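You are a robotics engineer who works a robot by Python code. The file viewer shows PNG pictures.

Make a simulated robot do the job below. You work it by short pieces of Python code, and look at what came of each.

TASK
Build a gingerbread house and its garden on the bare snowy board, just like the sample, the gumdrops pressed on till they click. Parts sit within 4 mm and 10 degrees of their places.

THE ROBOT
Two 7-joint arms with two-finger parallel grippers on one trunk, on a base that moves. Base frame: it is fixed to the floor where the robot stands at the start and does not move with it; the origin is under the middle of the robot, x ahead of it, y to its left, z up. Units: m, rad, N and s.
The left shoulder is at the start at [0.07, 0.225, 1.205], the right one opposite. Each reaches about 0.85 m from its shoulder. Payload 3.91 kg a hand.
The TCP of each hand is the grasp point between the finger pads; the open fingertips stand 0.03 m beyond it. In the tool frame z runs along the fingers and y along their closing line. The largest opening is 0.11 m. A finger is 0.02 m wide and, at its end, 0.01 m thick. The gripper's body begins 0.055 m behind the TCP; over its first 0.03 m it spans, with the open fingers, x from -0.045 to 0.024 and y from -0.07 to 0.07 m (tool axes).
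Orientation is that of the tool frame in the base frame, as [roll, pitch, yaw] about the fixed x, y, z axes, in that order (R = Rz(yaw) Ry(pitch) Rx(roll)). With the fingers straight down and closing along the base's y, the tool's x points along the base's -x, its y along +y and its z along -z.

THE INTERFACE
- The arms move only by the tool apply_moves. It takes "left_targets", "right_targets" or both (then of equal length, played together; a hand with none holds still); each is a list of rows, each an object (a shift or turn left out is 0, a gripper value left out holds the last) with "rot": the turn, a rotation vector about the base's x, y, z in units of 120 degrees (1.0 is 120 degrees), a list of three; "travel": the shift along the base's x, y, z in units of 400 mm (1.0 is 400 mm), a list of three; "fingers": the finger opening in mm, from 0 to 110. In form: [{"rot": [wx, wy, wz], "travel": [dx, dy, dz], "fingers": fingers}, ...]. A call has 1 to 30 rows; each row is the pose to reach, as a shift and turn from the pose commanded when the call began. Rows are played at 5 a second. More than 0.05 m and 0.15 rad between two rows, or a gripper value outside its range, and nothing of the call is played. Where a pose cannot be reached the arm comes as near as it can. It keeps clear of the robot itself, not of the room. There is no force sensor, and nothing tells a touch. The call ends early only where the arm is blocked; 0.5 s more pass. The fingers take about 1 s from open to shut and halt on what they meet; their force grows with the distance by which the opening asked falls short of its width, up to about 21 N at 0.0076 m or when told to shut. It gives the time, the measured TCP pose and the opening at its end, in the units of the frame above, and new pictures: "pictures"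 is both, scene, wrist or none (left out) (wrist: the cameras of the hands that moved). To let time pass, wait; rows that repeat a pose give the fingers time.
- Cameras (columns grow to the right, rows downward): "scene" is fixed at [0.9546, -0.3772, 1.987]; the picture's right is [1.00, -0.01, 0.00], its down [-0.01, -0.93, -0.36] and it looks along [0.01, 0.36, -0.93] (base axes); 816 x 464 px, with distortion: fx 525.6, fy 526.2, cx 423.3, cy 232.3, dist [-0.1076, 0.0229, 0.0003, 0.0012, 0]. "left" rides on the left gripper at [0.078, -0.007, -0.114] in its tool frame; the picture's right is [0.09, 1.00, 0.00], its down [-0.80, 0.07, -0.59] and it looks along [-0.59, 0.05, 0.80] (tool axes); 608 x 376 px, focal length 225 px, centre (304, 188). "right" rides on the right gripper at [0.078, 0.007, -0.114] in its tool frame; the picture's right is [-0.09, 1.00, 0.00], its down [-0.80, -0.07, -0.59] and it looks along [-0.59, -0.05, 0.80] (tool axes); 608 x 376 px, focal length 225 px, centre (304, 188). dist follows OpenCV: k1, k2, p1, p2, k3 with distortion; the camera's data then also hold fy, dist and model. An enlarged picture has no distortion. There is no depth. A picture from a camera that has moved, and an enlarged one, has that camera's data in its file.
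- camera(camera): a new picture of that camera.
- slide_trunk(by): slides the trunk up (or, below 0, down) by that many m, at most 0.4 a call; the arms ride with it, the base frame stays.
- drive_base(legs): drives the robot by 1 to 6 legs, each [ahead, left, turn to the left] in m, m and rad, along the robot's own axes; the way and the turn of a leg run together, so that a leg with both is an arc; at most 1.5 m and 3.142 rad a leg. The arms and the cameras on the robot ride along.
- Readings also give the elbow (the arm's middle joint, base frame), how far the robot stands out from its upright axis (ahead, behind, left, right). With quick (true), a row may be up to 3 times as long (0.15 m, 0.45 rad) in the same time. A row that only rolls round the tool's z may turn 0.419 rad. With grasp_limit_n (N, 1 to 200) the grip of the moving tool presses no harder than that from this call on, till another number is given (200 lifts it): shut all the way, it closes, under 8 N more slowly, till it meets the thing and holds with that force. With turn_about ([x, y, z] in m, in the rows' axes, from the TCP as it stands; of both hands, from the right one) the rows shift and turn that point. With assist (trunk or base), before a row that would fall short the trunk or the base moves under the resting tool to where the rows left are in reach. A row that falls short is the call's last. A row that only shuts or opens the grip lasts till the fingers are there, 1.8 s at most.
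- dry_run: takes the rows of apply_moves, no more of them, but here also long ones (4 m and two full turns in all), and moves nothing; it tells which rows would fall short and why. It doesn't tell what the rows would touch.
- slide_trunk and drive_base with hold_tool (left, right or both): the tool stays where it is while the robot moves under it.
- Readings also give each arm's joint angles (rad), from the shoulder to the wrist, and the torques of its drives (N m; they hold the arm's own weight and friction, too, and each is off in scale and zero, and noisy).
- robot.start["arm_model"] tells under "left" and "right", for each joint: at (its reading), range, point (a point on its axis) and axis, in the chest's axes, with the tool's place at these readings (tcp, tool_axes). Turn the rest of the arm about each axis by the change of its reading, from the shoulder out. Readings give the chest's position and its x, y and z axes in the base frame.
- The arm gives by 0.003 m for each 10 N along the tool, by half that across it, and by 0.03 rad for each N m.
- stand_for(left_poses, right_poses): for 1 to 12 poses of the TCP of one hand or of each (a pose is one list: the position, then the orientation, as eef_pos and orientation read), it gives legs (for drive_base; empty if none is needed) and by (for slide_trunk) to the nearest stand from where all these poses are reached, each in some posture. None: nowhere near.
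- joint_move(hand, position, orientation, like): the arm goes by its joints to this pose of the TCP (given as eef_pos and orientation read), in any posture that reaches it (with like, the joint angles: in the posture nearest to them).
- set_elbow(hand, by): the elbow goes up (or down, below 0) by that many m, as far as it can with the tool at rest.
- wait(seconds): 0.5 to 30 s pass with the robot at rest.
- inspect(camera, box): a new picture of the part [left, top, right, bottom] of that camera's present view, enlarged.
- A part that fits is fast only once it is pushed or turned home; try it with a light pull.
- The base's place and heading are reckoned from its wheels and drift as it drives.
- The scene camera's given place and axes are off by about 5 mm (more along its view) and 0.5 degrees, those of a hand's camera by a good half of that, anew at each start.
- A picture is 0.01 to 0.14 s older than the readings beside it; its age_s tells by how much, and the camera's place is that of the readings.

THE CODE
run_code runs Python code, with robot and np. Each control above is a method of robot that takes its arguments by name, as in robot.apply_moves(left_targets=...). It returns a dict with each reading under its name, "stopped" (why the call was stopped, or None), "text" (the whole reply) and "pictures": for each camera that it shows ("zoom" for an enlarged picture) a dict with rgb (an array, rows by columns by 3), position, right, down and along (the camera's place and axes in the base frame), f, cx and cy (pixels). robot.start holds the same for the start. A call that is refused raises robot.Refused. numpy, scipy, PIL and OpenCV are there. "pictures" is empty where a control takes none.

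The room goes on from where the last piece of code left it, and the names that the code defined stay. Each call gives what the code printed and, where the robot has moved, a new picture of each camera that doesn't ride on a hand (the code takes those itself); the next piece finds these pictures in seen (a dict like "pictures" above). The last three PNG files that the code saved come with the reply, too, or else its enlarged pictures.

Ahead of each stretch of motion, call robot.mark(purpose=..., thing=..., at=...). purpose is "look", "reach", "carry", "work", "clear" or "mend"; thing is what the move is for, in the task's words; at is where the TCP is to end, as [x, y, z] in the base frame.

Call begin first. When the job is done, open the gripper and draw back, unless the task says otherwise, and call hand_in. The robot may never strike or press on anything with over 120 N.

Request:
begin()

```text
The code runs in /workdir/runs/start0.
t: 0.0
left_eef_pos: [0.4691, 0.209, 1.1432]
left_orientation: [-3.141, -0.003, 3.141]
left_width: 0.1101
left_joint angles: [2.51, 0.625, -2.187, 1.761, -1.463, 0.707, 2.51]
left_joint torques: [16.43, -4.87, 8.03, -4.29, 0.15, 0.11, -0.09]
left_elbow: [0.2296, 0.3858, 1.4018]
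right_eef_pos: [0.4955, -0.1854, 1.1763]
right_orientation: [-3.141, 0.0, 3.14]
right_width: 0.11
right_joint angles: [2.536, 0.457, -2.236, 1.578, -1.463, 0.827, 2.442]
right_joint torques: [13.22, -1.18, 5.58, -5.76, -0.09, -0.19, 0.02]
right_elbow: [0.2372, -0.343, 1.4246]
trunk travel left (down, up): [-0.7, 0.24]
robot x, y, heading: [0.0022, -0.0007, 0.001]
stands out: [0.548, 0.265, 0.467, 0.423]
chest position: [0.0046, 0.0003, 1.2042]
chest axes: [[1.0, 0.0, -0.004], [0.0, 1.0, -0.0002], [0.004, 0.0002, 1.0]]
at 0 s; pictures: scene
```

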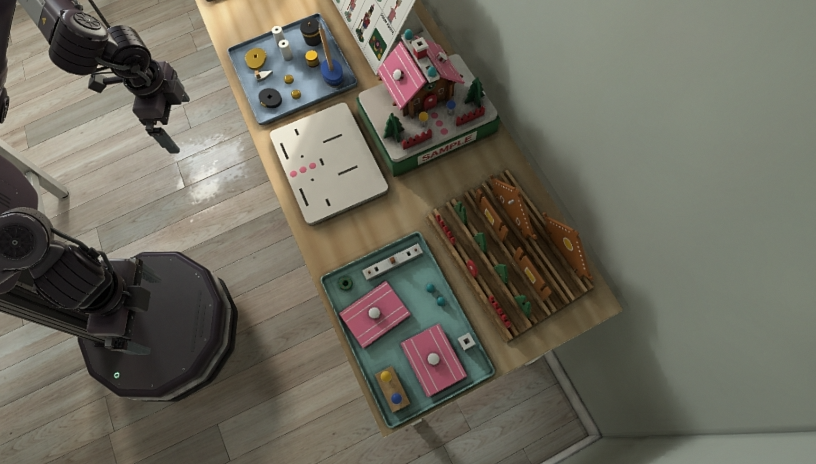

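```python
import numpy as np, cv2, os
from PIL import Image
print(robot.start.keys())
print(robot.start['pictures']['scene'].keys())
for k,v in robot.start['pictures']['scene'].items():
    if k!='rgb': print(k,v)
print(robot.start['arm_model'])
def save(p,n):
    Image.fromarray(p['rgb'] if isinstance(p,dict) else p).save(n)
Z={}
for n,b in dict(sample=[345,15,515,185],board=[255,90,405,235],rack=[415,160,605,350]).items():
    r=robot.inspect(camera='scene',box=b)
    Z[n]=r['pictures']['zoom']
    print({k:v for k,v in Z[n].items() if k!='rgb'},Z[n]['rgb'].shape)
    save(Z[n],n+'.png')
```

```text
dict_keys(['stopped', 'text', 't', 'left_eef_pos', 'left_orientation', 'left_width', 'left_joint angles', 'left_joint torques', 'left_elbow', 'right_eef_pos', 'right_orientation', 'right_width', 'right_joint angles', 'right_joint torques', 'right_elbow', 'trunk travel left (down, up)', 'robot x, y, heading', 'stands out', 'chest position', 'chest axes', 'pictures', 'arm_model'])
dict_keys(['position', 'right', 'down', 'along', 'f', 'cx', 'cy', 'fy', 'dist', 'model', 'age_s', 'rgb'])
position [ 0.9546 -0.3772  1.987 ]
right [ 0.9999 -0.0148  0.    ]
down [-0.0138 -0.9314 -0.3638]
along [ 0.0054  0.3637 -0.9315]
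f 525.6
cx 423.3
cy 232.3
fy 526.2
dist [-0.1076  0.0229  0.0003  0.0012  0.    ]
model radial
age_s 0.043
{'left': {'at': [2.50978, 0.6257, -2.18725, 1.76139, -1.46259, 0.70616, 2.50943], 'range': [[-1.15192, 2.96706], [-0.40143, 2.56563], [-2.56563, 2.56563], [0.03491, 2.51327], [-1.46608, 1.46608], [-2.00713, 2.00713], [-3.00197, 3.00197]], 'point': [[0.0651, 0.1548, 0.0005], [0.0651, 0.2248, 0.0005], [0.108, 0.2775, 0.0596], [0.2229, 0.3872, 0.1983], [0.4189, 0.1795, 0.1891], [0.4585, 0.2083, 0.1323], [0.4589, 0.2083, 0.0773]], 'axis': [[0.0, -1.0, -0.0002], [-0.8094, -0.0001, 0.5873], [-0.4761, -0.5855, -0.6562], [0.4616, 0.4687, -0.7531], [-0.6093, -0.4495, -0.6532], [-0.5911, 0.8066, -0.0037], [-0.0068, -0.0004, 1.0]], 'slides': [False, False, False, False, False, False, False], 'tcp': [0.4598, 0.2083, -0.0577], 'tool_axes': [[-1.0, -0.0004, -0.0068], [-0.0004, 1.0, 0.0004], [0.0068, 0.0004, -1.0]]}, 'right': {'at': [2.53614, 0.45675, -2.23612, 1.57778, -1.46206, 0.82694, 2.44172], 'range': [[-1.15192, 2.96706], [-0.40143, 2.56563], [-2.56563, 2.56563], [0.03491, 2.51327], [-1.46608, 1.46608], [-2.00713, 2.00713], [-3.00197, 3.00197]], 'point': [[0.0651, -0.1552, 0.0004], [0.0651, -0.2252, 0.0004], [0.1109, -0.2649, 0.067], [0.2316, -0.3435, 0.2211], [0.4419, -0.1501, 0.2164], [0.4844, -0.1856, 0.1659], [0.4848, -0.1856, 0.1109]], 'axis': [[0.0, -1.0, -0.0002], [0.8245, 0.0001, -0.5659], [0.5079, -0.4412, 0.7399], [-0.4946, 0.5539, 0.6697], [0.5128, -0.4362, 0.7394], [0.6439, 0.7651, 0.0048], [0.0072, 0.0002, -1.0]], 'slides': [False, False, False, False, False, False, False], 'tcp': [0.4858, -0.1856, -0.024], 'tool_axes': [[-1.0, -0.0002, -0.0072], [-0.0002, 1.0, 0.0002], [0.0072, 0.0002, -1.0]]}}
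{'position': array([ 0.9546, -0.3772,  1.987 ]), 'right': array([ 0.9999, -0.0148,  0.    ]), 'down': array([-0.0138, -0.9314, -0.3638]), 'along': array([ 0.0054,  0.3637, -0.9315]), 'f': 1382.8, 'cx': 390.2, 'cy': 583.4, 'age_s': 0.043} (459, 816, 3)
{'position': array([ 0.9546, -0.3772,  1.987 ]), 'right': array([ 0.9999, -0.0148,  0.    ]), 'down': array([-0.0138, -0.9314, -0.3638]), 'along': array([ 0.0054,  0.3637, -0.9315]), 'f': 1632.7, 'cx': 703.3, 'cy': 450.5, 'age_s': 0.043} (459, 816, 3)
{'position': array([ 0.9546, -0.3772,  1.987 ]), 'right': array([ 0.9999, -0.0148,  0.    ]), 'down': array([-0.0138, -0.9314, -0.3638]), 'along': array([ 0.0054,  0.3637, -0.9315]), 'f': 1250.6, 'cx': 198.1, 'cy': 174.3, 'age_s': 0.043} (459, 816, 3)
at 0 s; pictures: sample.png, board.png, rack.png
```

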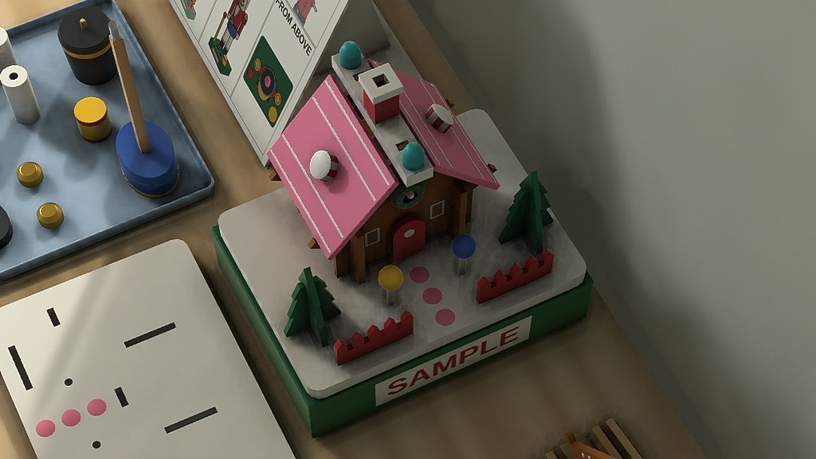

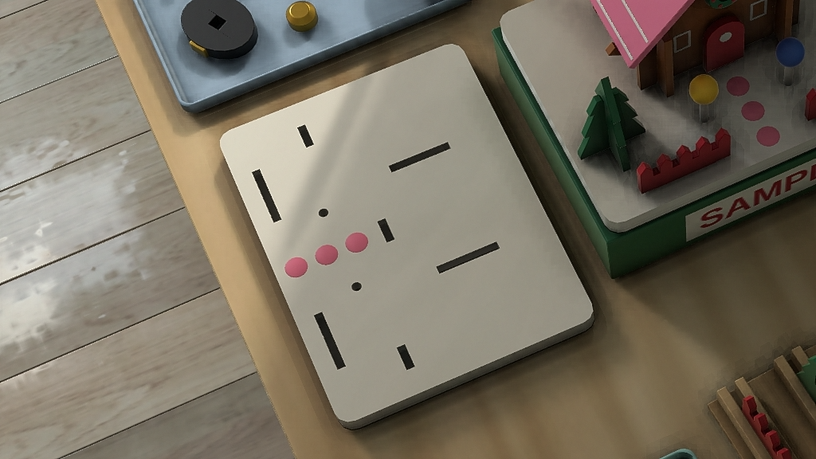

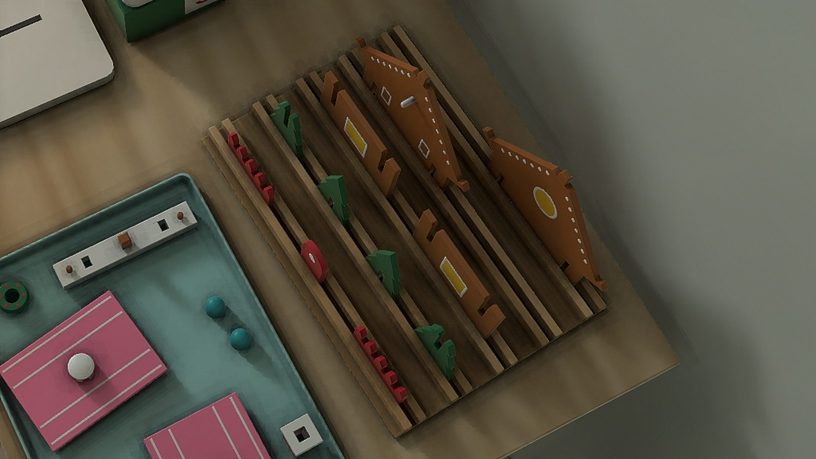

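```python
def zoom(b,n,cam='scene'):
    r=robot.inspect(camera=cam,box=b)
    Z[n]=r['pictures']['zoom']; save(Z[n],n+'.png'); return Z[n]
zoom([310,225,505,435],'tray')
zoom([370,25,475,105],'s1')
zoom([375,85,495,155],'s2')
```

```text
at 0 s; pictures: tray.png, s1.png, s2.png
```

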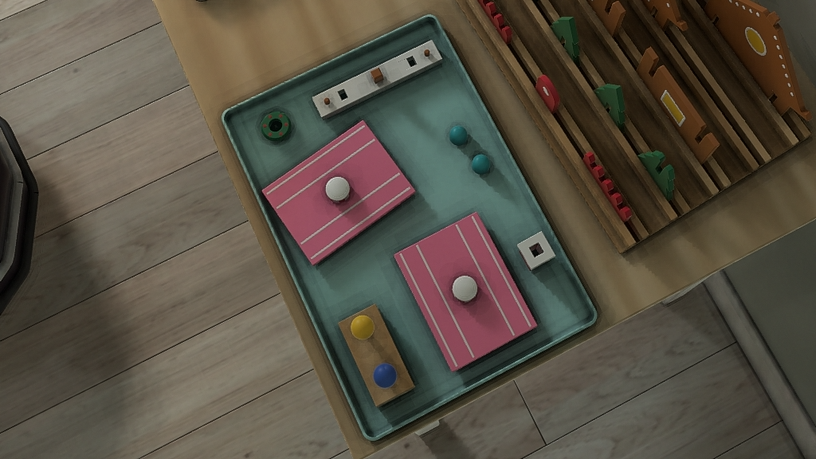

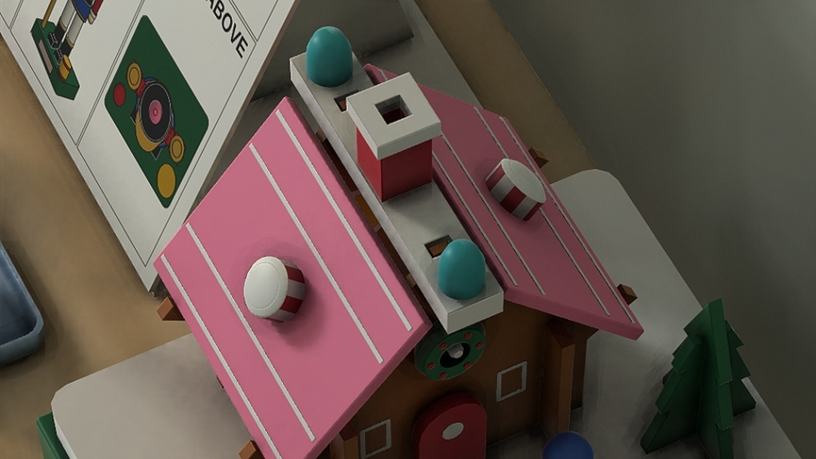

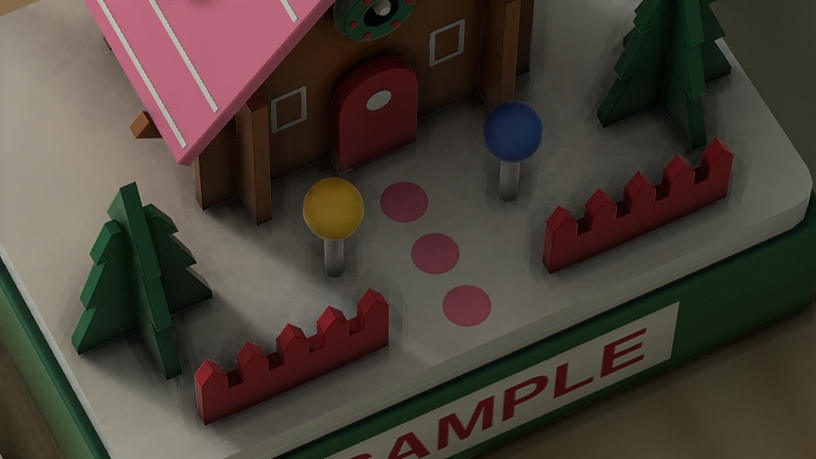

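```python
zoom([470,170,560,245],'r1')
zoom([505,205,600,305],'r2')
zoom([425,195,515,285],'r3')
```

```text
at 0 s; pictures: r1.png, r2.png, r3.png
```

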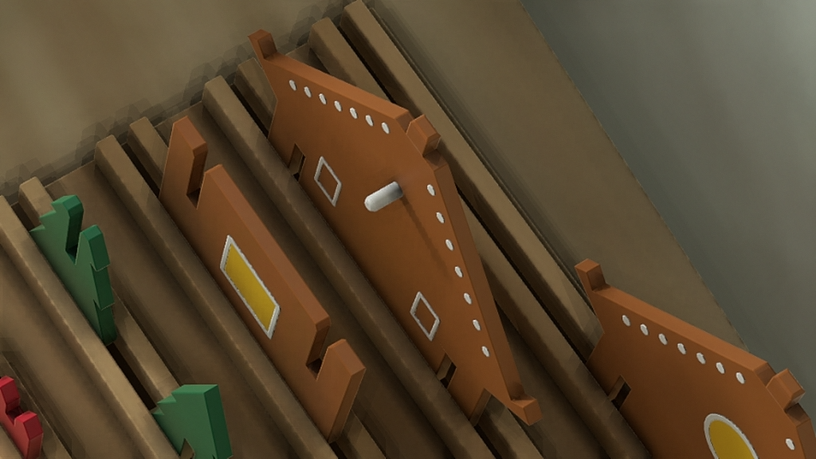

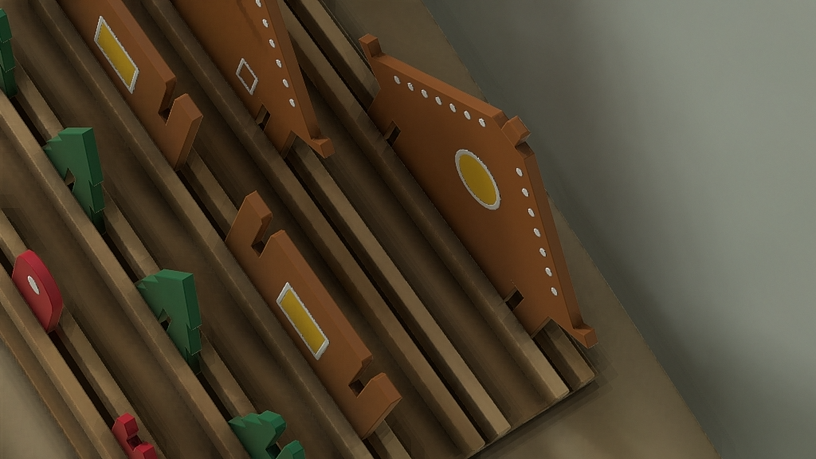

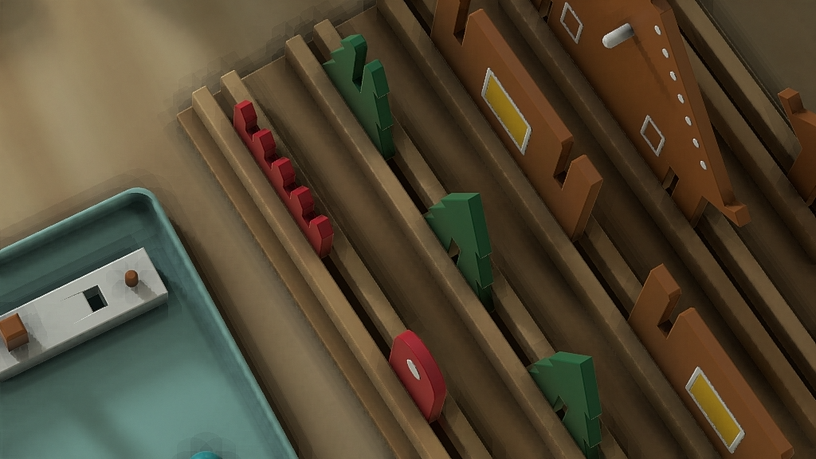

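```python
zoom([330,235,450,315],'t1')
zoom([365,315,485,420],'t2')
zoom([460,250,560,345],'r4')
```

```text
at 0 s; pictures: t1.png, t2.png, r4.png
```

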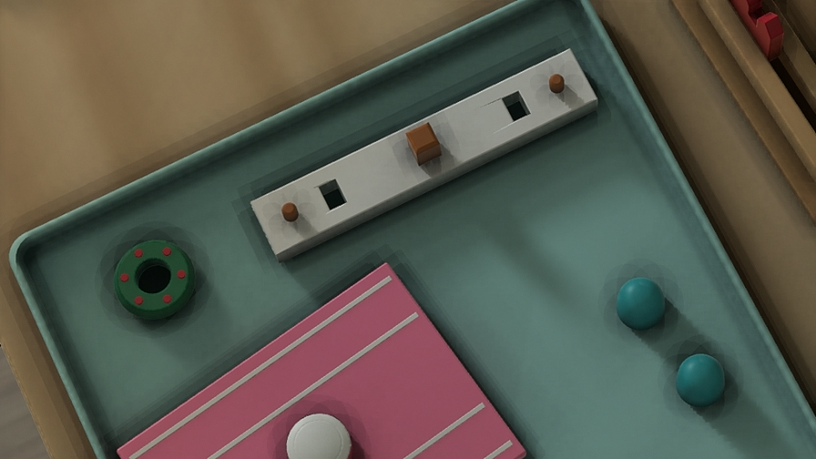

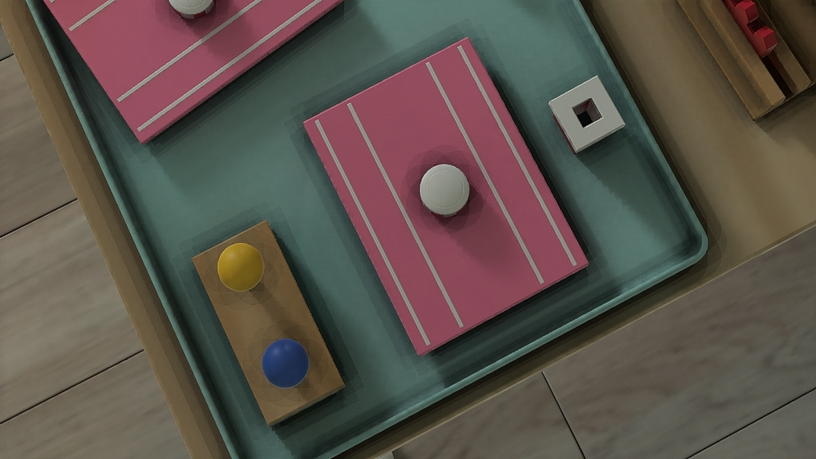

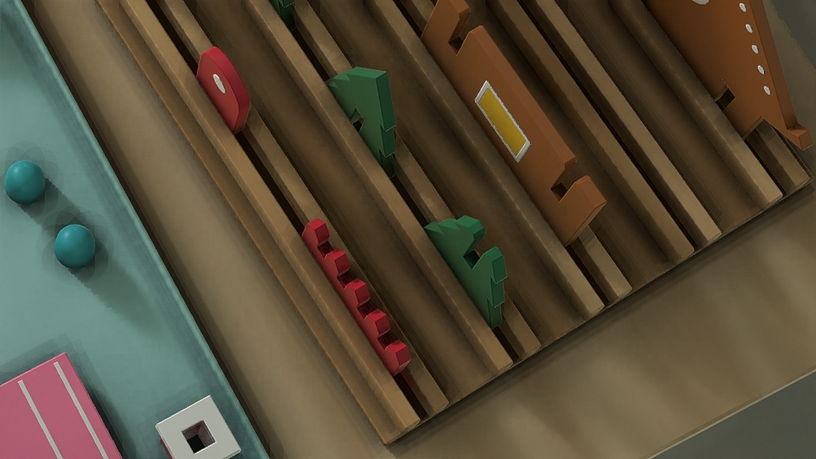

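```python
for c in ['left','right']:
    r=robot.camera(camera=c)
    p=r['pictures'][c]; Z[c+'0']=p; save(p,c+'0.png')
    print({k:v for k,v in p.items() if k!='rgb'})
zoom([190,0,440,130],'card')
```

```text
{'position': array([0.3904, 0.2021, 1.2557]), 'right': array([-8.860e-02,  9.961e-01, -4.000e-04]), 'down': array([0.8012, 0.0716, 0.5941]), 'along': array([ 0.5917,  0.0524, -0.8045]), 'f': 224.8, 'cx': 304.0, 'cy': 188.0, 'age_s': 0.031}
{'position': array([ 0.4155, -0.1771,  1.2913]), 'right': array([ 8.690e-02,  9.962e-01, -4.000e-04]), 'down': array([ 0.8016, -0.0696,  0.5938]), 'along': array([ 0.5916, -0.052 , -0.8046]), 'f': 224.8, 'cx': 304.0, 'cy': 188.0, 'age_s': 0.048}
at 0 s; pictures: left0.png, right0.png, card.png
```

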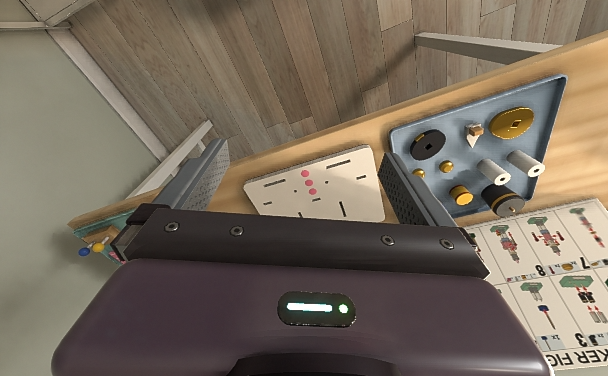

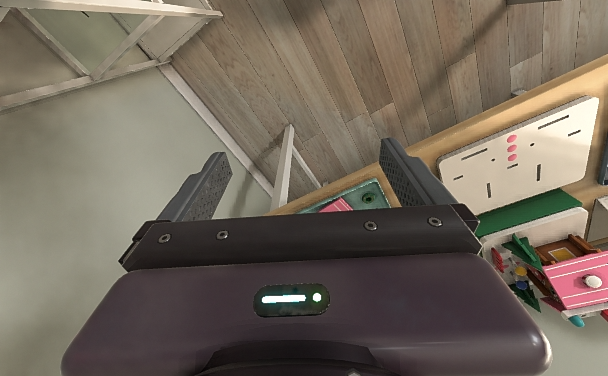

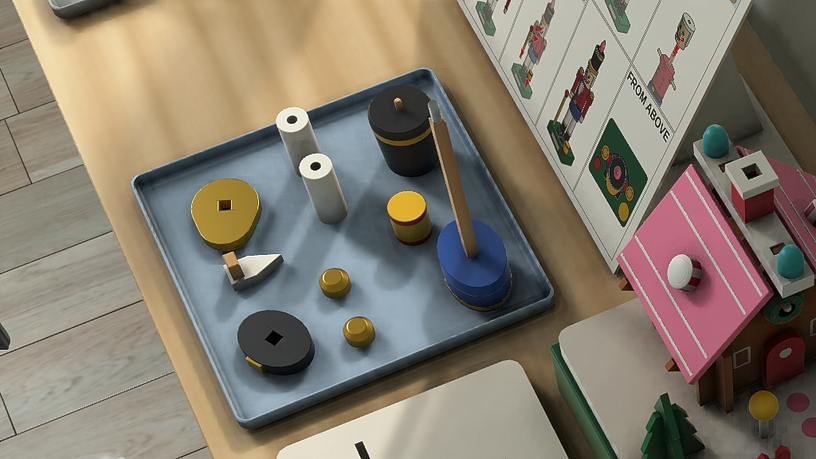

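```python
zoom([235,135,395,230],'L0b','left')
zoom([430,90,608,215],'R0b','right')
zoom([470,195,608,335],'R0s','right')
for n in ['L0b','R0b','R0s']: print({k:v for k,v in Z[n].items() if k!='rgb'},Z[n]['rgb'].shape)
```

```text
{'position': array([0.3904, 0.2021, 1.2557]), 'right': array([-8.860e-02,  9.961e-01, -4.000e-04]), 'down': array([0.8012, 0.0716, 0.5941]), 'along': array([ 0.5917,  0.0524, -0.8045]), 'f': 854.1, 'cx': 262.2, 'cy': 208.9, 'age_s': 0.031} (376, 608, 3)
{'position': array([ 0.4155, -0.1771,  1.2913]), 'right': array([ 8.690e-02,  9.962e-01, -4.000e-04]), 'down': array([ 0.8016, -0.0696,  0.5938]), 'along': array([ 0.5916, -0.052 , -0.8046]), 'f': 676.1, 'cx': -306.4, 'cy': 294.8, 'age_s': 0.048} (376, 608, 3)
{'position': array([ 0.4155, -0.1771,  1.2913]), 'right': array([ 8.690e-02,  9.962e-01, -4.000e-04]), 'down': array([ 0.8016, -0.0696,  0.5938]), 'along': array([ 0.5916, -0.052 , -0.8046]), 'f': 603.7, 'cx': -208.5, 'cy': -18.8, 'age_s': 0.048} (376, 608, 3)
at 0 s; pictures: L0b.png, R0b.png, R0s.png
```

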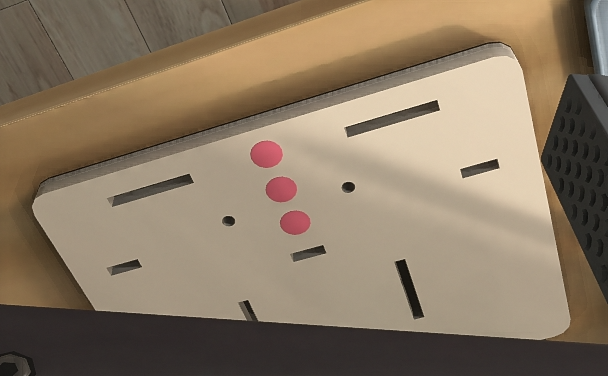

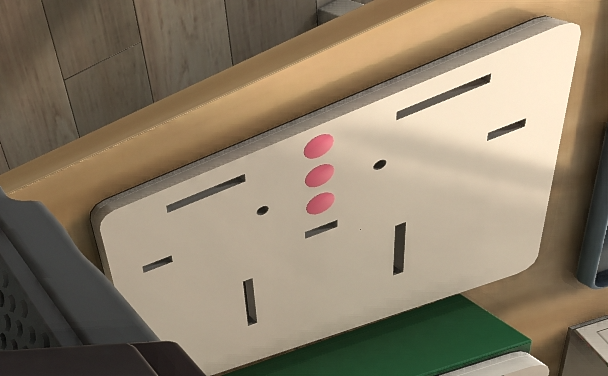

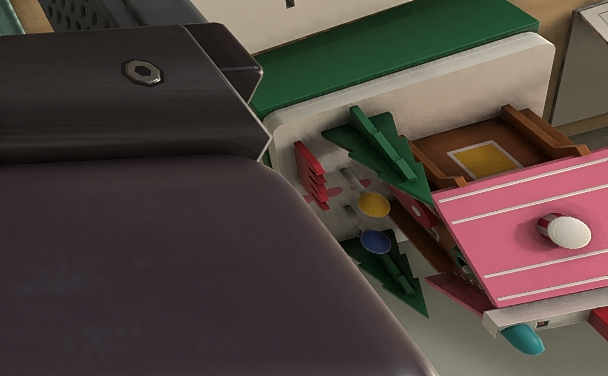

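```python
from scipy.spatial.transform import Rotation as Rot
from scipy.optimize import least_squares
from scipy import ndimage as ndi
def ray(p,u,v):
    if 'dist' in p and p.get('dist') is not None and np.any(p['dist']):
        K=np.array([[p['f'],0,p['cx']],[0,p['fy'],p['cy']],[0,0,1]])
        x,y=cv2.undistortPoints(np.array([[[u,v]]],float),K,np.array(p['dist']))[0,0]
    else: x,y=(u-p['cx'])/p['f'],(v-p['cy'])/p['f']
    d=np.array(p['right'])*x+np.array(p['down'])*y+np.array(p['along'])
    return np.array(p['position']),d/np.linalg.norm(d)
def proj(p,X):
    X=np.asarray(X,float); d=X-np.array(p['position'])
    x=d@p['right'];y=d@p['down'];z=d@p['along']
    x=x/z;y=y/z
    if 'dist' in p and p.get('dist') is not None and np.any(p['dist']):
        k1,k2,p1,p2,k3=p['dist'];r2=x*x+y*y;s=1+k1*r2+k2*r2*r2
        x,y=x*s+2*p1*x*y+p2*(r2+2*x*x),y*s+p1*(r2+2*y*y)+2*p2*x*y
    return np.stack([p['f']*x+p['cx'],p.get('fy',p['f'])*y+p['cy']],-1)
def onz(p,u,v,z):
    o,d=ray(p,u,v); return o+d*(z-o[2])/d[2]
def tri(obs):
    A=np.zeros((3,3));b=np.zeros(3);rs=[ray(*o) for o in obs]
    for o,d in rs:
        M=np.eye(3)-np.outer(d,d);A+=M;b+=M@o
    X=np.linalg.solve(A,b)
    return X,[float(np.linalg.norm(np.cross(X-o,d))*1000) for o,d in rs]
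np.set_printoptions(precision=4,suppress=True,linewidth=150)
pts={'dot1':[(296,267),(266.5,153.5),(318.5,146)],'dot2':[(326.5,255),(281,189),(319,175.5)],'dot3':[(356.5,242.5),(295,222.5),(320,203)],
'holeL':[(323,212.5),(348.5,187),(380,164.5)],'holeR':[(356.5,286.5),(228.5,221),(263,210)]}
for k,v in pts.items():
    o=[(Z[n],)+uv for n,uv in zip(['board','L0b','R0b'],v)]
    print(k,tri(o),tri(o[1:]))
```

```text
dot1 (array([0.645 , 0.2265, 0.8579]), [4.888960890522738, 0.4984870033518734, 4.501602239607423]) (array([0.6415, 0.2267, 0.8637]), [0.34309352329161713, 0.34309352329148984])
dot2 (array([0.668 , 0.2368, 0.858 ]), [5.043087819235625, 0.5839590847713135, 4.57130758432852]) (array([0.6643, 0.237 , 0.8638]), [0.3921896087433921, 0.3921896087432897])
dot3 (array([0.6908, 0.2474, 0.8583]), [5.0548252914171945, 0.591500115336382, 4.556260443606269]) (array([0.6868, 0.2474, 0.8641]), [0.3181259693441938, 0.3181259693440976])
holeL (array([0.6627, 0.2745, 0.8586]), [5.225277172977617, 0.8205478083746933, 4.523986007594471]) (array([0.6591, 0.2743, 0.8644]), [0.28295628261200373, 0.282956282612113])
holeR (array([0.6933, 0.2088, 0.8582]), [4.969630640239973, 0.34297095730232535, 4.690830370077097]) (array([0.6891, 0.2091, 0.8642]), [0.3477513051300961, 0.3477513051300882])
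at 0 s; pictures: none, as the robot has not moved
```

```python
TH=np.radians(24.6)
def T2B(a,b,z=0,th=None):
    th=TH if th is None else th
    a=np.asarray(a,float);b=np.asarray(b,float)
    return np.stack(np.broadcast_arrays(a*np.cos(th)-b*np.sin(th),a*np.sin(th)+b*np.cos(th),z),-1)
def B2T(X,th=None):
    th=TH if th is None else th
    X=np.asarray(X,float)
    return np.stack([X[...,0]*np.cos(th)+X[...,1]*np.sin(th),-X[...,0]*np.sin(th)+X[...,1]*np.cos(th),X[...,2]],-1)
def warp(p,P):
    uv=proj(p,P).astype(np.float32)
    return cv2.remap(p['rgb'],uv[...,0],uv[...,1],cv2.INTER_CUBIC)
def topview(p,a0,a1,b0,b1,z,res=0.001,grid=0.05):
    # image up=+a, left=+b
    A=np.arange(a1,a0,-res);Bv=np.arange(b1,b0,-res)
    aa,bb=np.meshgrid(A,Bv,indexing='ij')
    im=warp(p,T2B(aa,bb,z)).copy()
    if grid:
        for a in np.arange(np.ceil(a0/grid)*grid,a1,grid):
            r=int(round((a1-a)/res));cv2.line(im,(0,r),(12,r),(255,255,0),1);cv2.putText(im,'%.3f'%a,(14,r+4),0,0.35,(255,255,0),1)
            for b in np.arange(np.ceil(b0/grid)*grid,b1,grid):
                c=int(round((b1-b)/res));cv2.drawMarker(im,(c,r),(0,255,255),0,5,1)
        for b in np.arange(np.ceil(b0/grid)*grid,b1,grid):
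            c=int(round((b1-b)/res));cv2.line(im,(c,0),(c,12),(255,255,0),1);cv2.putText(im,'%.3f'%b,(c-18,24),0,0.35,(255,255,0),1)
    return im
S0=robot.start['pictures']['scene']
save(topview(S0,0.45,1.3,-0.8,0.6,0.85,0.00125,0.1),'top.png')
save(topview(Z['board'],0.62,0.92,-0.25,0.12,0.855,0.0004,0.05),'topb.png')
```

```text
at 0 s; pictures: top.png, topb.png
```

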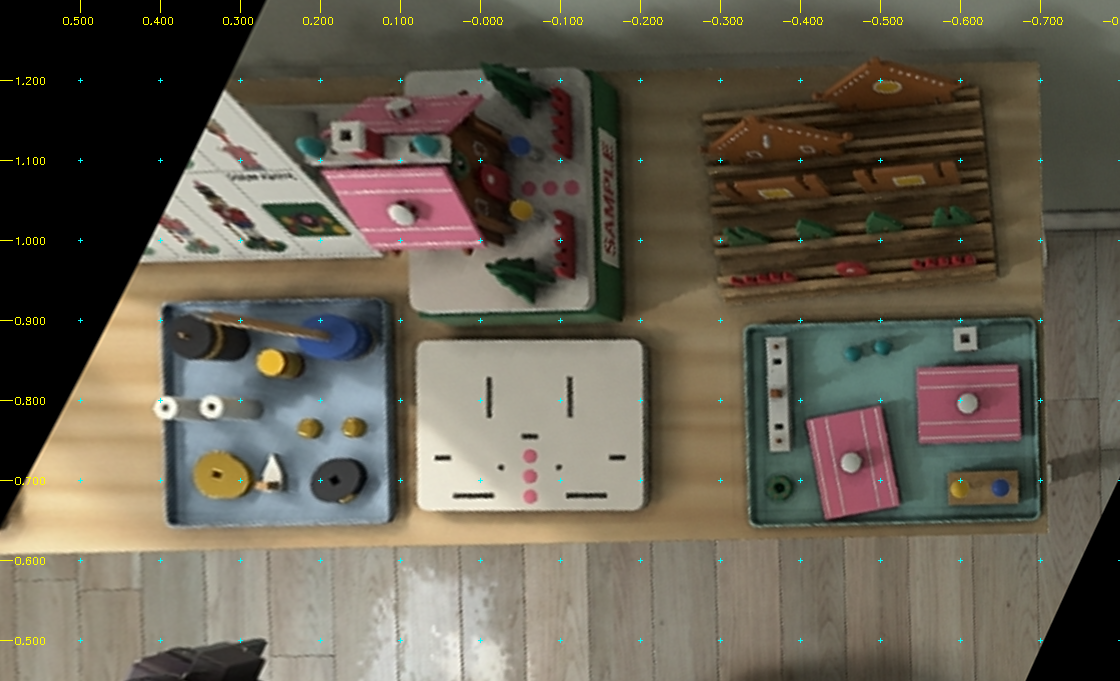

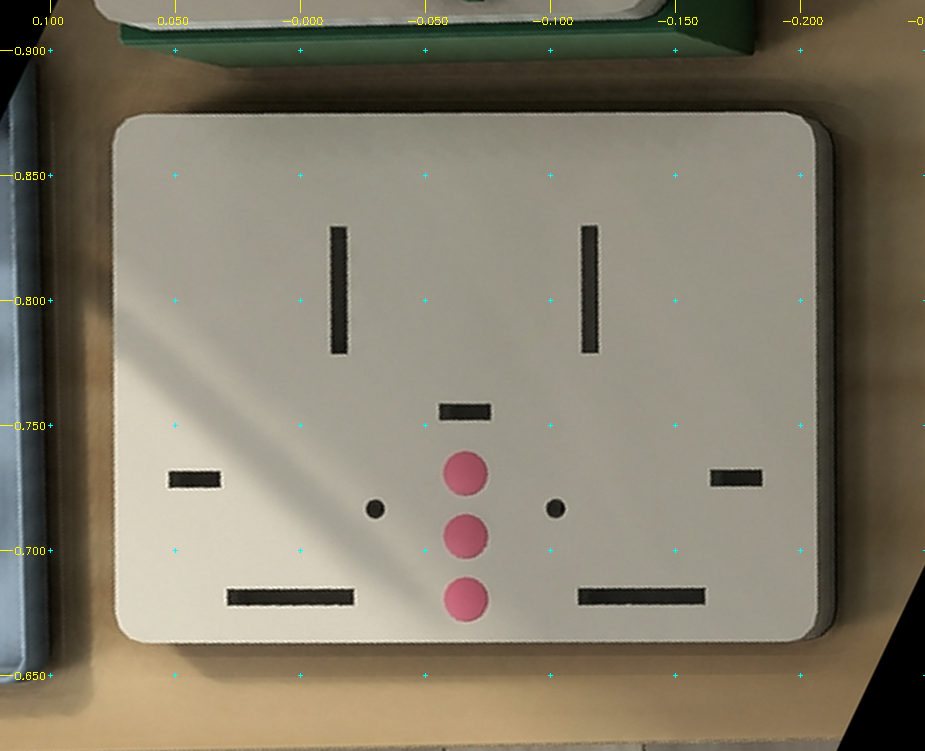

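```python
zoom([150,40,420,220],'R0leg','right')
zoom([0,180,330,464],'base')
zoom([380,300,680,464],'corner')
for uv in [(290,127)]: print(B2T(onz(Z['right0'],*uv,0)))
print(B2T(onz(Z['left0'],418,40,0)),B2T(onz(Z['left0'],208,123,0)))
```

```text
[ 0.6993 -0.6549  0.    ]
[0.6806 0.5001 0.    ] [ 0.6937 -0.6523  0.    ]
at 0 s; pictures: R0leg.png, base.png, corner.png
```

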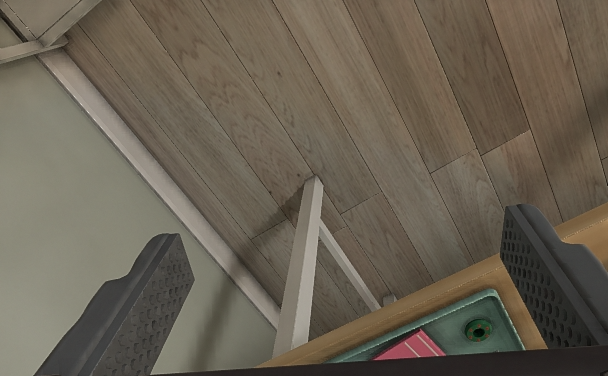

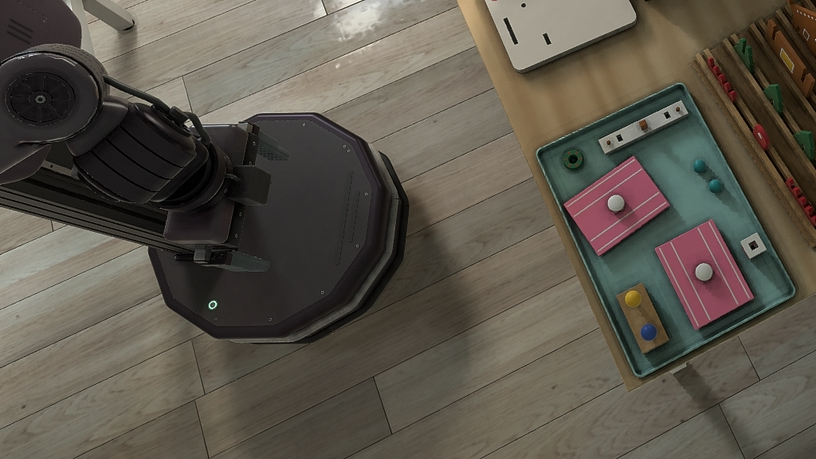

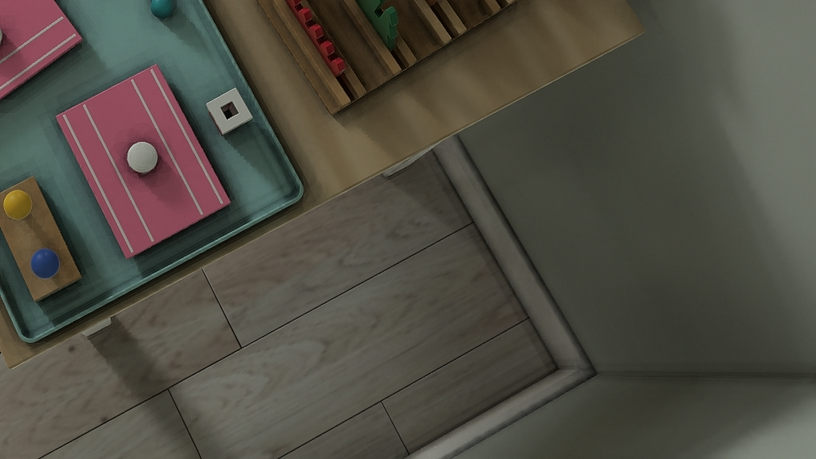

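```python
zoom([350,25,505,180],'sampleA')
save(topview(Z['sampleA'],0.86,1.22,-0.2,0.13,0.90,0.0004,0.05),'tops.png')
save(topview(Z['board'],0.62,0.92,-0.25,0.12,0.86,0.0004,0.05),'topb.png')
```

```text
at 0 s; pictures: sampleA.png, tops.png, topb.png
```

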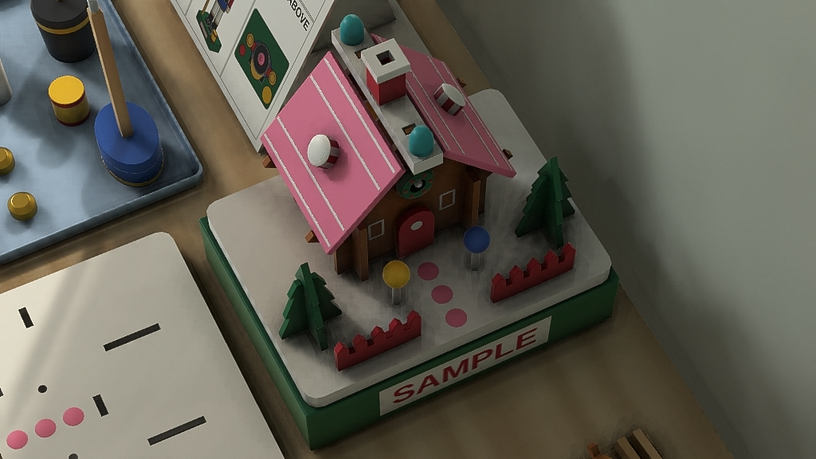

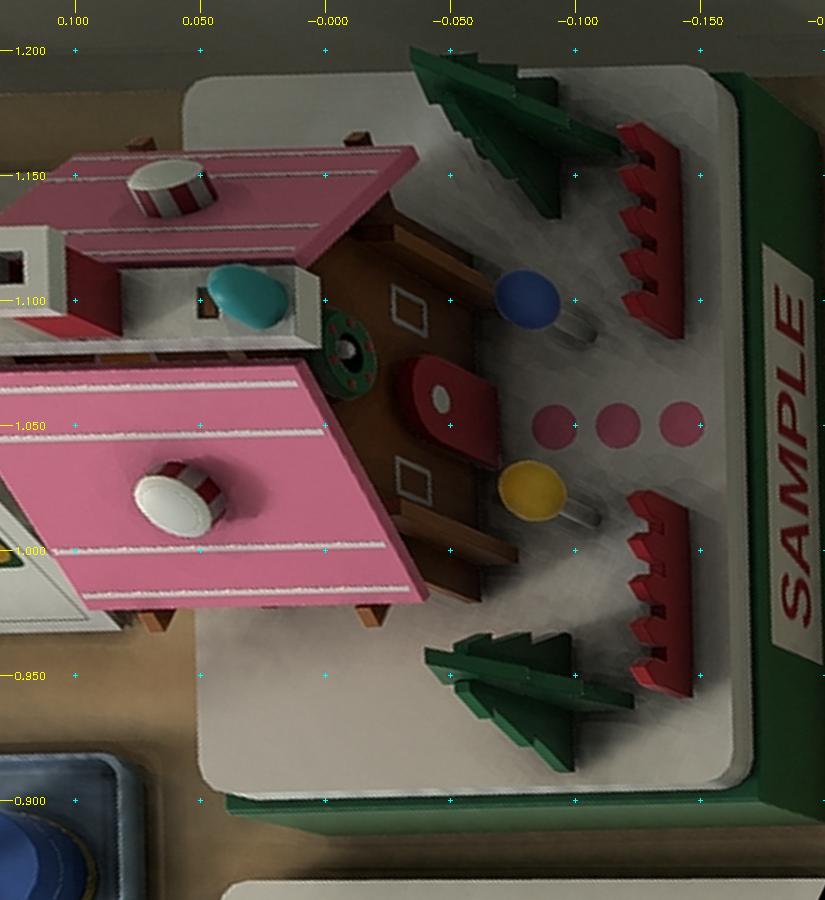

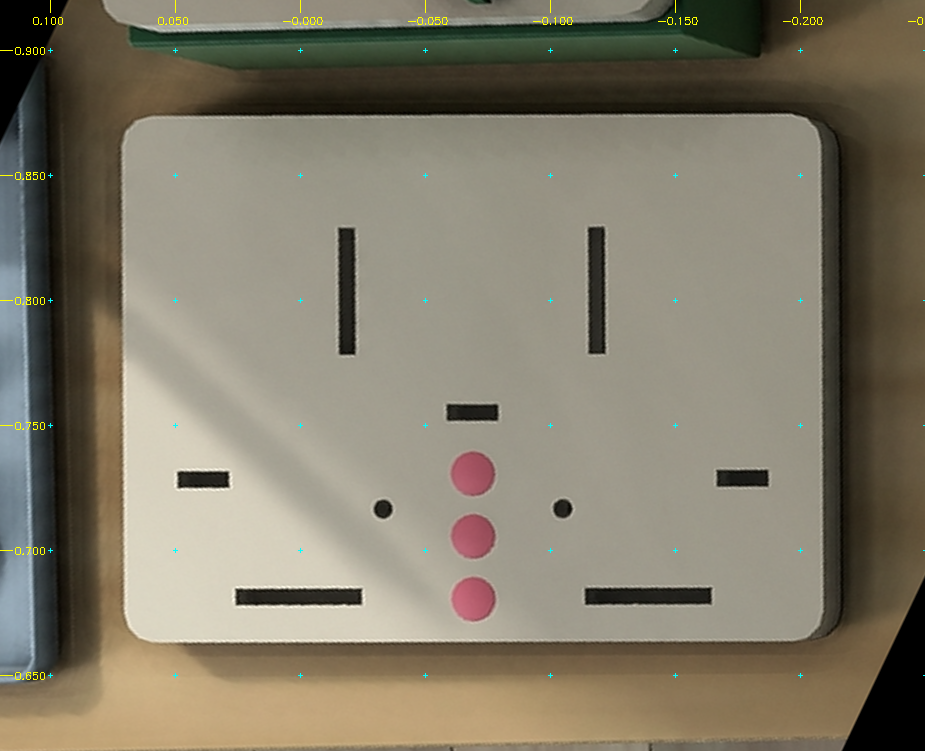

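```python
def planeview(p,O,U,V,u0,u1,v0,v1,res=0.00025,grid=0.01,gain=1.0,lab=2):
    # image right=+U, up=+V
    us=np.arange(u0,u1,res);vs=np.arange(v1,v0,-res)
    vv,uu=np.meshgrid(vs,us,indexing='ij')
    P=np.asarray(O)+uu[...,None]*np.asarray(U)+vv[...,None]*np.asarray(V)
    im=warp(p,P)
    if gain!=1: im=(255*(im/255.)**(1/gain)).astype(np.uint8)
    im=im.copy()
    if grid:
        for i in range(int(np.ceil(v0/grid)),int(np.floor(v1/grid))+1):
            v=i*grid;r=int(round((v1-v)/res))
            if i%lab==0: cv2.putText(im,'%g'%round(v*1000,1),(2,r+4),0,0.38,(255,255,0),1)
            for j in range(int(np.ceil(u0/grid)),int(np.floor(u1/grid))+1):
                c=int(round((j*grid-u0)/res));cv2.drawMarker(im,(c,r),(0,255,255),0,5 if (i%lab==0 and j%lab==0) else 1,1)
        for j in range(int(np.ceil(u0/grid)),int(np.floor(u1/grid))+1):
            if j%lab==0:
                c=int(round((j*grid-u0)/res));cv2.putText(im,'%g'%round(j*grid*1000,1),(c-10,12),0,0.38,(255,255,0),1)
    return im
zs=0.9317
def cv_(a,b,z0=0.90,z=zs):
    X=T2B(a,b,z0);o=S0['position'];return o+(X-o)*(z-o[2])/(z0-o[2])
d1=cv_(1.2+0.02-424*0.0004,0.13-682*0.0004); d3=cv_(1.22-427*0.0004,0.13-554*0.0004)
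print(np.linalg.norm(d3-d1))
th_s=TH+np.radians(90+1.1)
SX=np.array([np.cos(th_s),np.sin(th_s),0]);SY=np.array([-np.sin(th_s),np.cos(th_s),0]);EZ=np.array([0,0,1.])
SO=d1+SX*0.0887
print(SO)
save(planeview(Z['sampleA'],SO,-SY,SX,-0.15,0.15,-0.12,0.12,0.0003,gain=1.5),'a.png')
save(planeview(Z['sampleA'],SO+SX*(-0.008),-SY,EZ,-0.15,0.15,-0.02,0.2,0.0003,gain=1.5),'b.png')
```

```text
0.04972051344878037
[0.9743 0.3674 0.9317]
at 0 s; pictures: a.png, b.png
```

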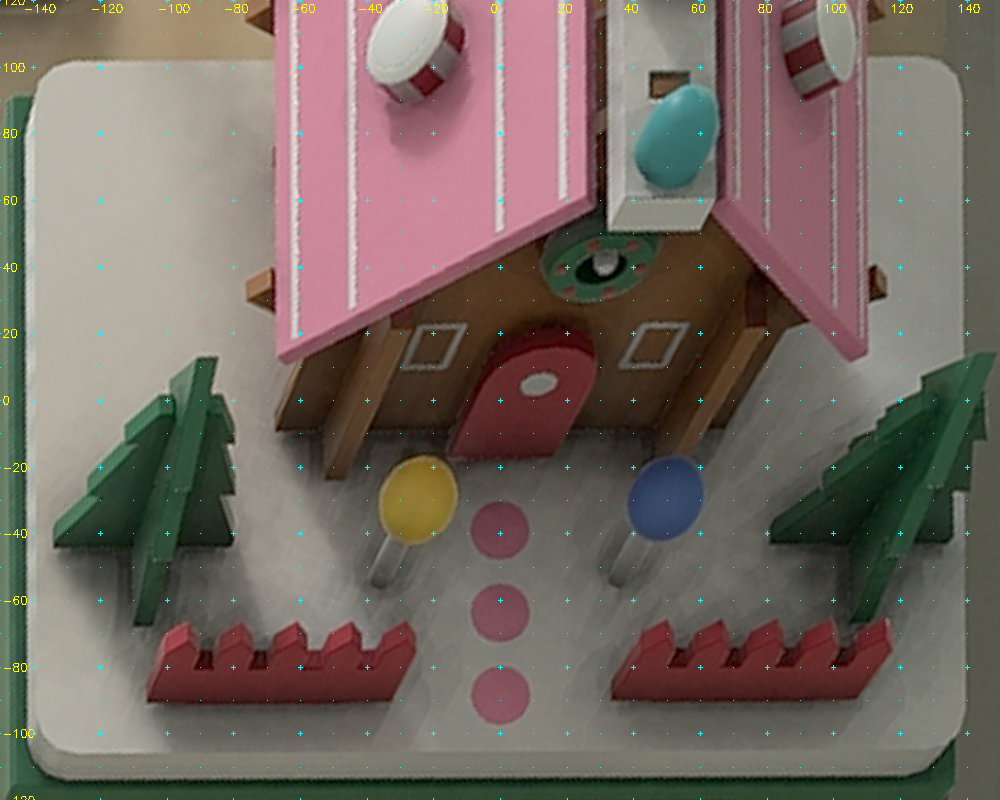

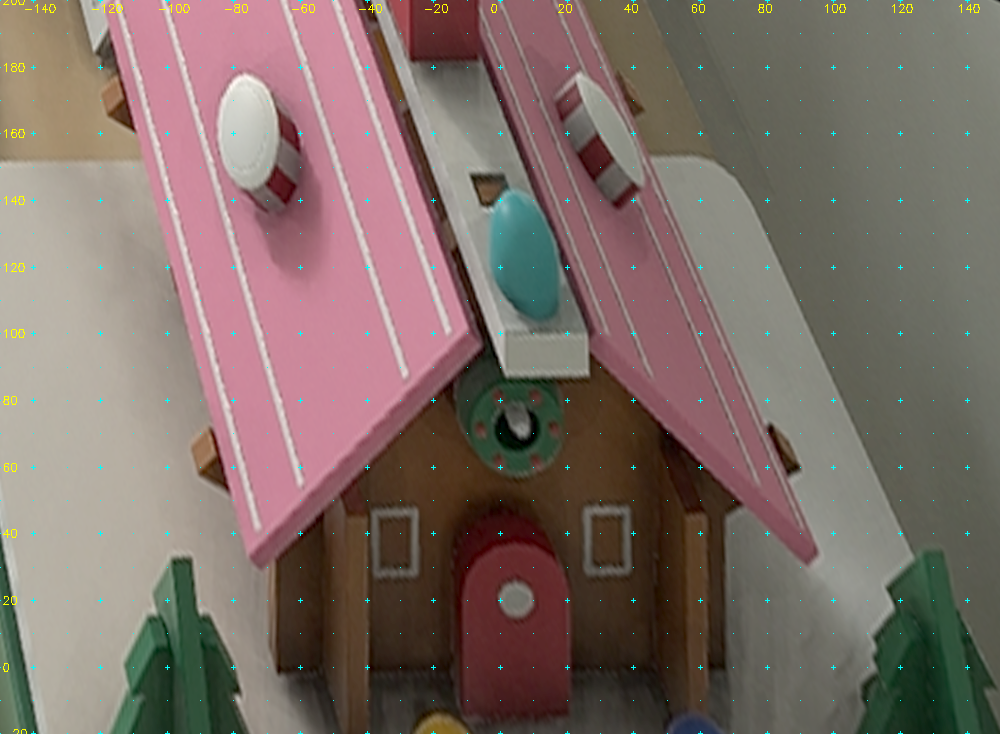

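```python
def mosaic(boxes,cam='scene'):
    return [robot.inspect(camera=cam,box=b)['pictures']['zoom'] for b in boxes]
def warpm(ps,P):
    if isinstance(ps,dict): ps=[ps]
    out=np.zeros(P.shape[:-1]+(3,),np.uint8);best=np.full(P.shape[:-1],-1e9)
    for p in ps:
        uv=proj(p,P);h,w=p['rgb'].shape[:2]
        m=np.minimum(np.minimum(uv[...,0],w-1-uv[...,0]),np.minimum(uv[...,1],h-1-uv[...,1]))
        m[((P-p['position'])@p['along'])<=0]=-1e9
        uv=uv.astype(np.float32)
        im=cv2.remap(p['rgb'],uv[...,0],uv[...,1],cv2.INTER_CUBIC)
        s=(m>best)&(m>=0);out[s]=im[s];best[s]=m[s]
    return out
warp=warpm
boxes=[[x,y,x+136,y+76] for x in (250,365,480) for y in range(10,380,62)]
M0=mosaic(boxes)
print(M0[0]['f'],len(M0))
EA=T2B(1,0,0);EB=T2B(0,1,0)
save(planeview(M0,[0,0,0.865],-EB,EA,0.25,0.68,0.9,1.25,0.0004,gain=1.5),'a.png')
save(planeview(M0,[0,0,0.85],-EB,EA,0.30,0.73,0.62,0.93,0.0004,gain=1.3),'b.png')
```

```text
2945.0 18
at 0 s; pictures: a.png, b.png
```

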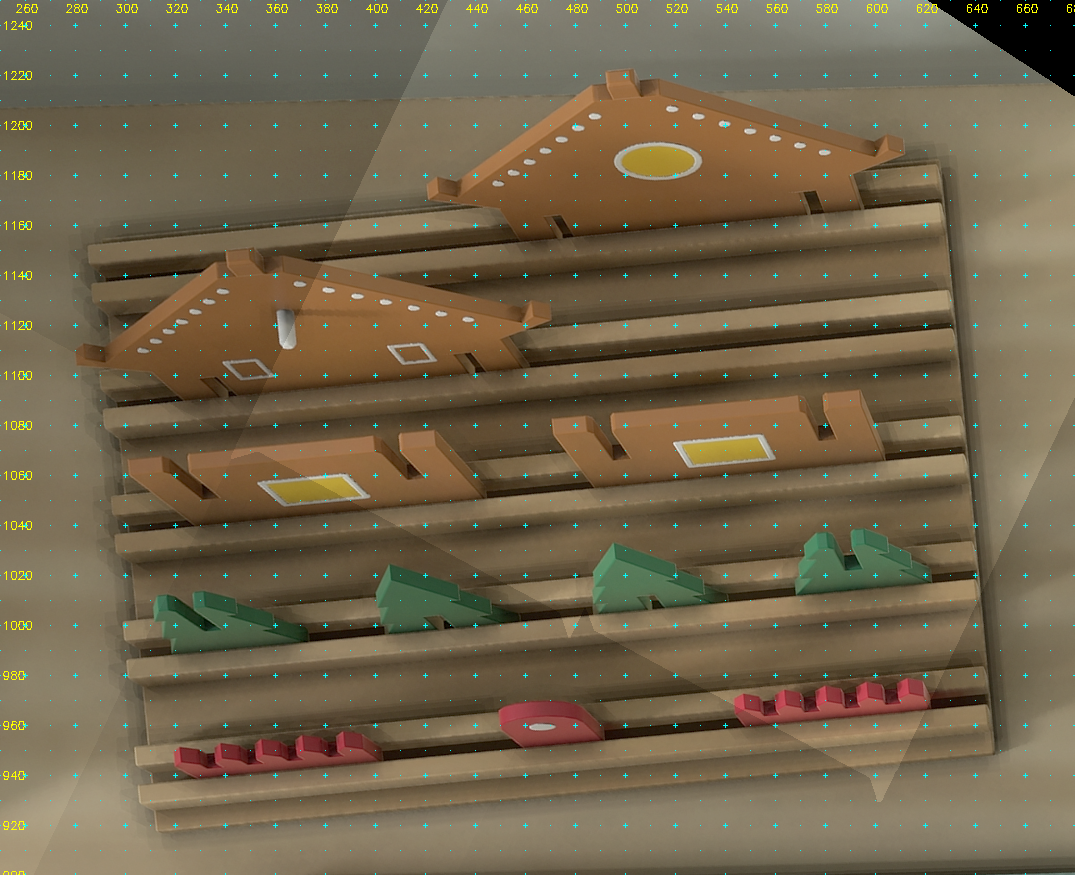

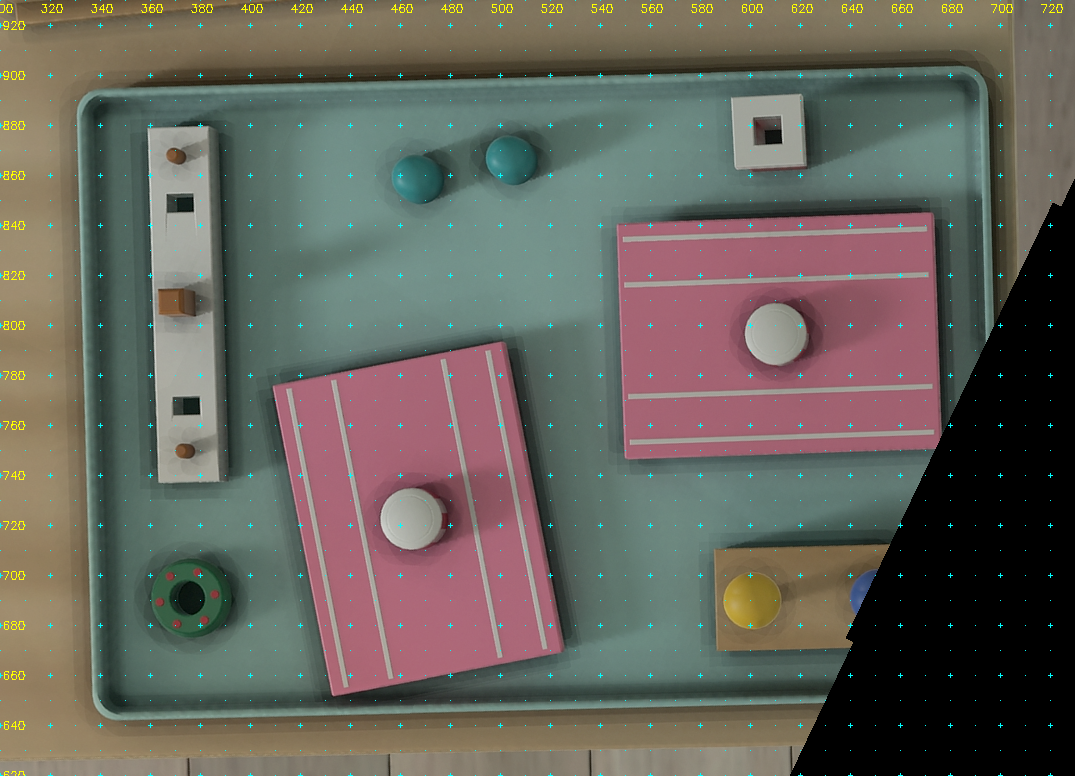

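```python
M0+=mosaic([[340,375,476,451],[430,320,566,396]])
th_r=TH+np.radians(5.5)
RX=np.array([np.cos(th_r),np.sin(th_r),0]);RY=np.array([-np.sin(th_r),np.cos(th_r),0])
RO=T2B(0.9525,-0.475,0.865)
save(planeview(M0,RO,-RY,RX,-0.19,0.19,-0.03,0.25,0.00033,gain=1.5),'a.png')
ims=[]
for i,(h0,h1) in enumerate([(-0.02,0.05),(-0.02,0.075),(-0.02,0.07)]):
    ims.append(planeview(M0,RO+RX*(0.05*i+0.0005),-RY,EZ,-0.18,0.18,h0,h1,0.0003,gain=1.5))
save(np.vstack(ims),'b.png')
ims=[]
for i,(h0,h1) in [(3,(-0.02,0.13)),(4,(-0.02,0.13))]:
    ims.append(planeview(M0,RO+RX*(0.05*i+0.0005),-RY,EZ,-0.18,0.18,h0,h1,0.0003,gain=1.5))
save(np.vstack(ims),'c.png')
```

```text
at 0 s; pictures: a.png, b.png, c.png
```

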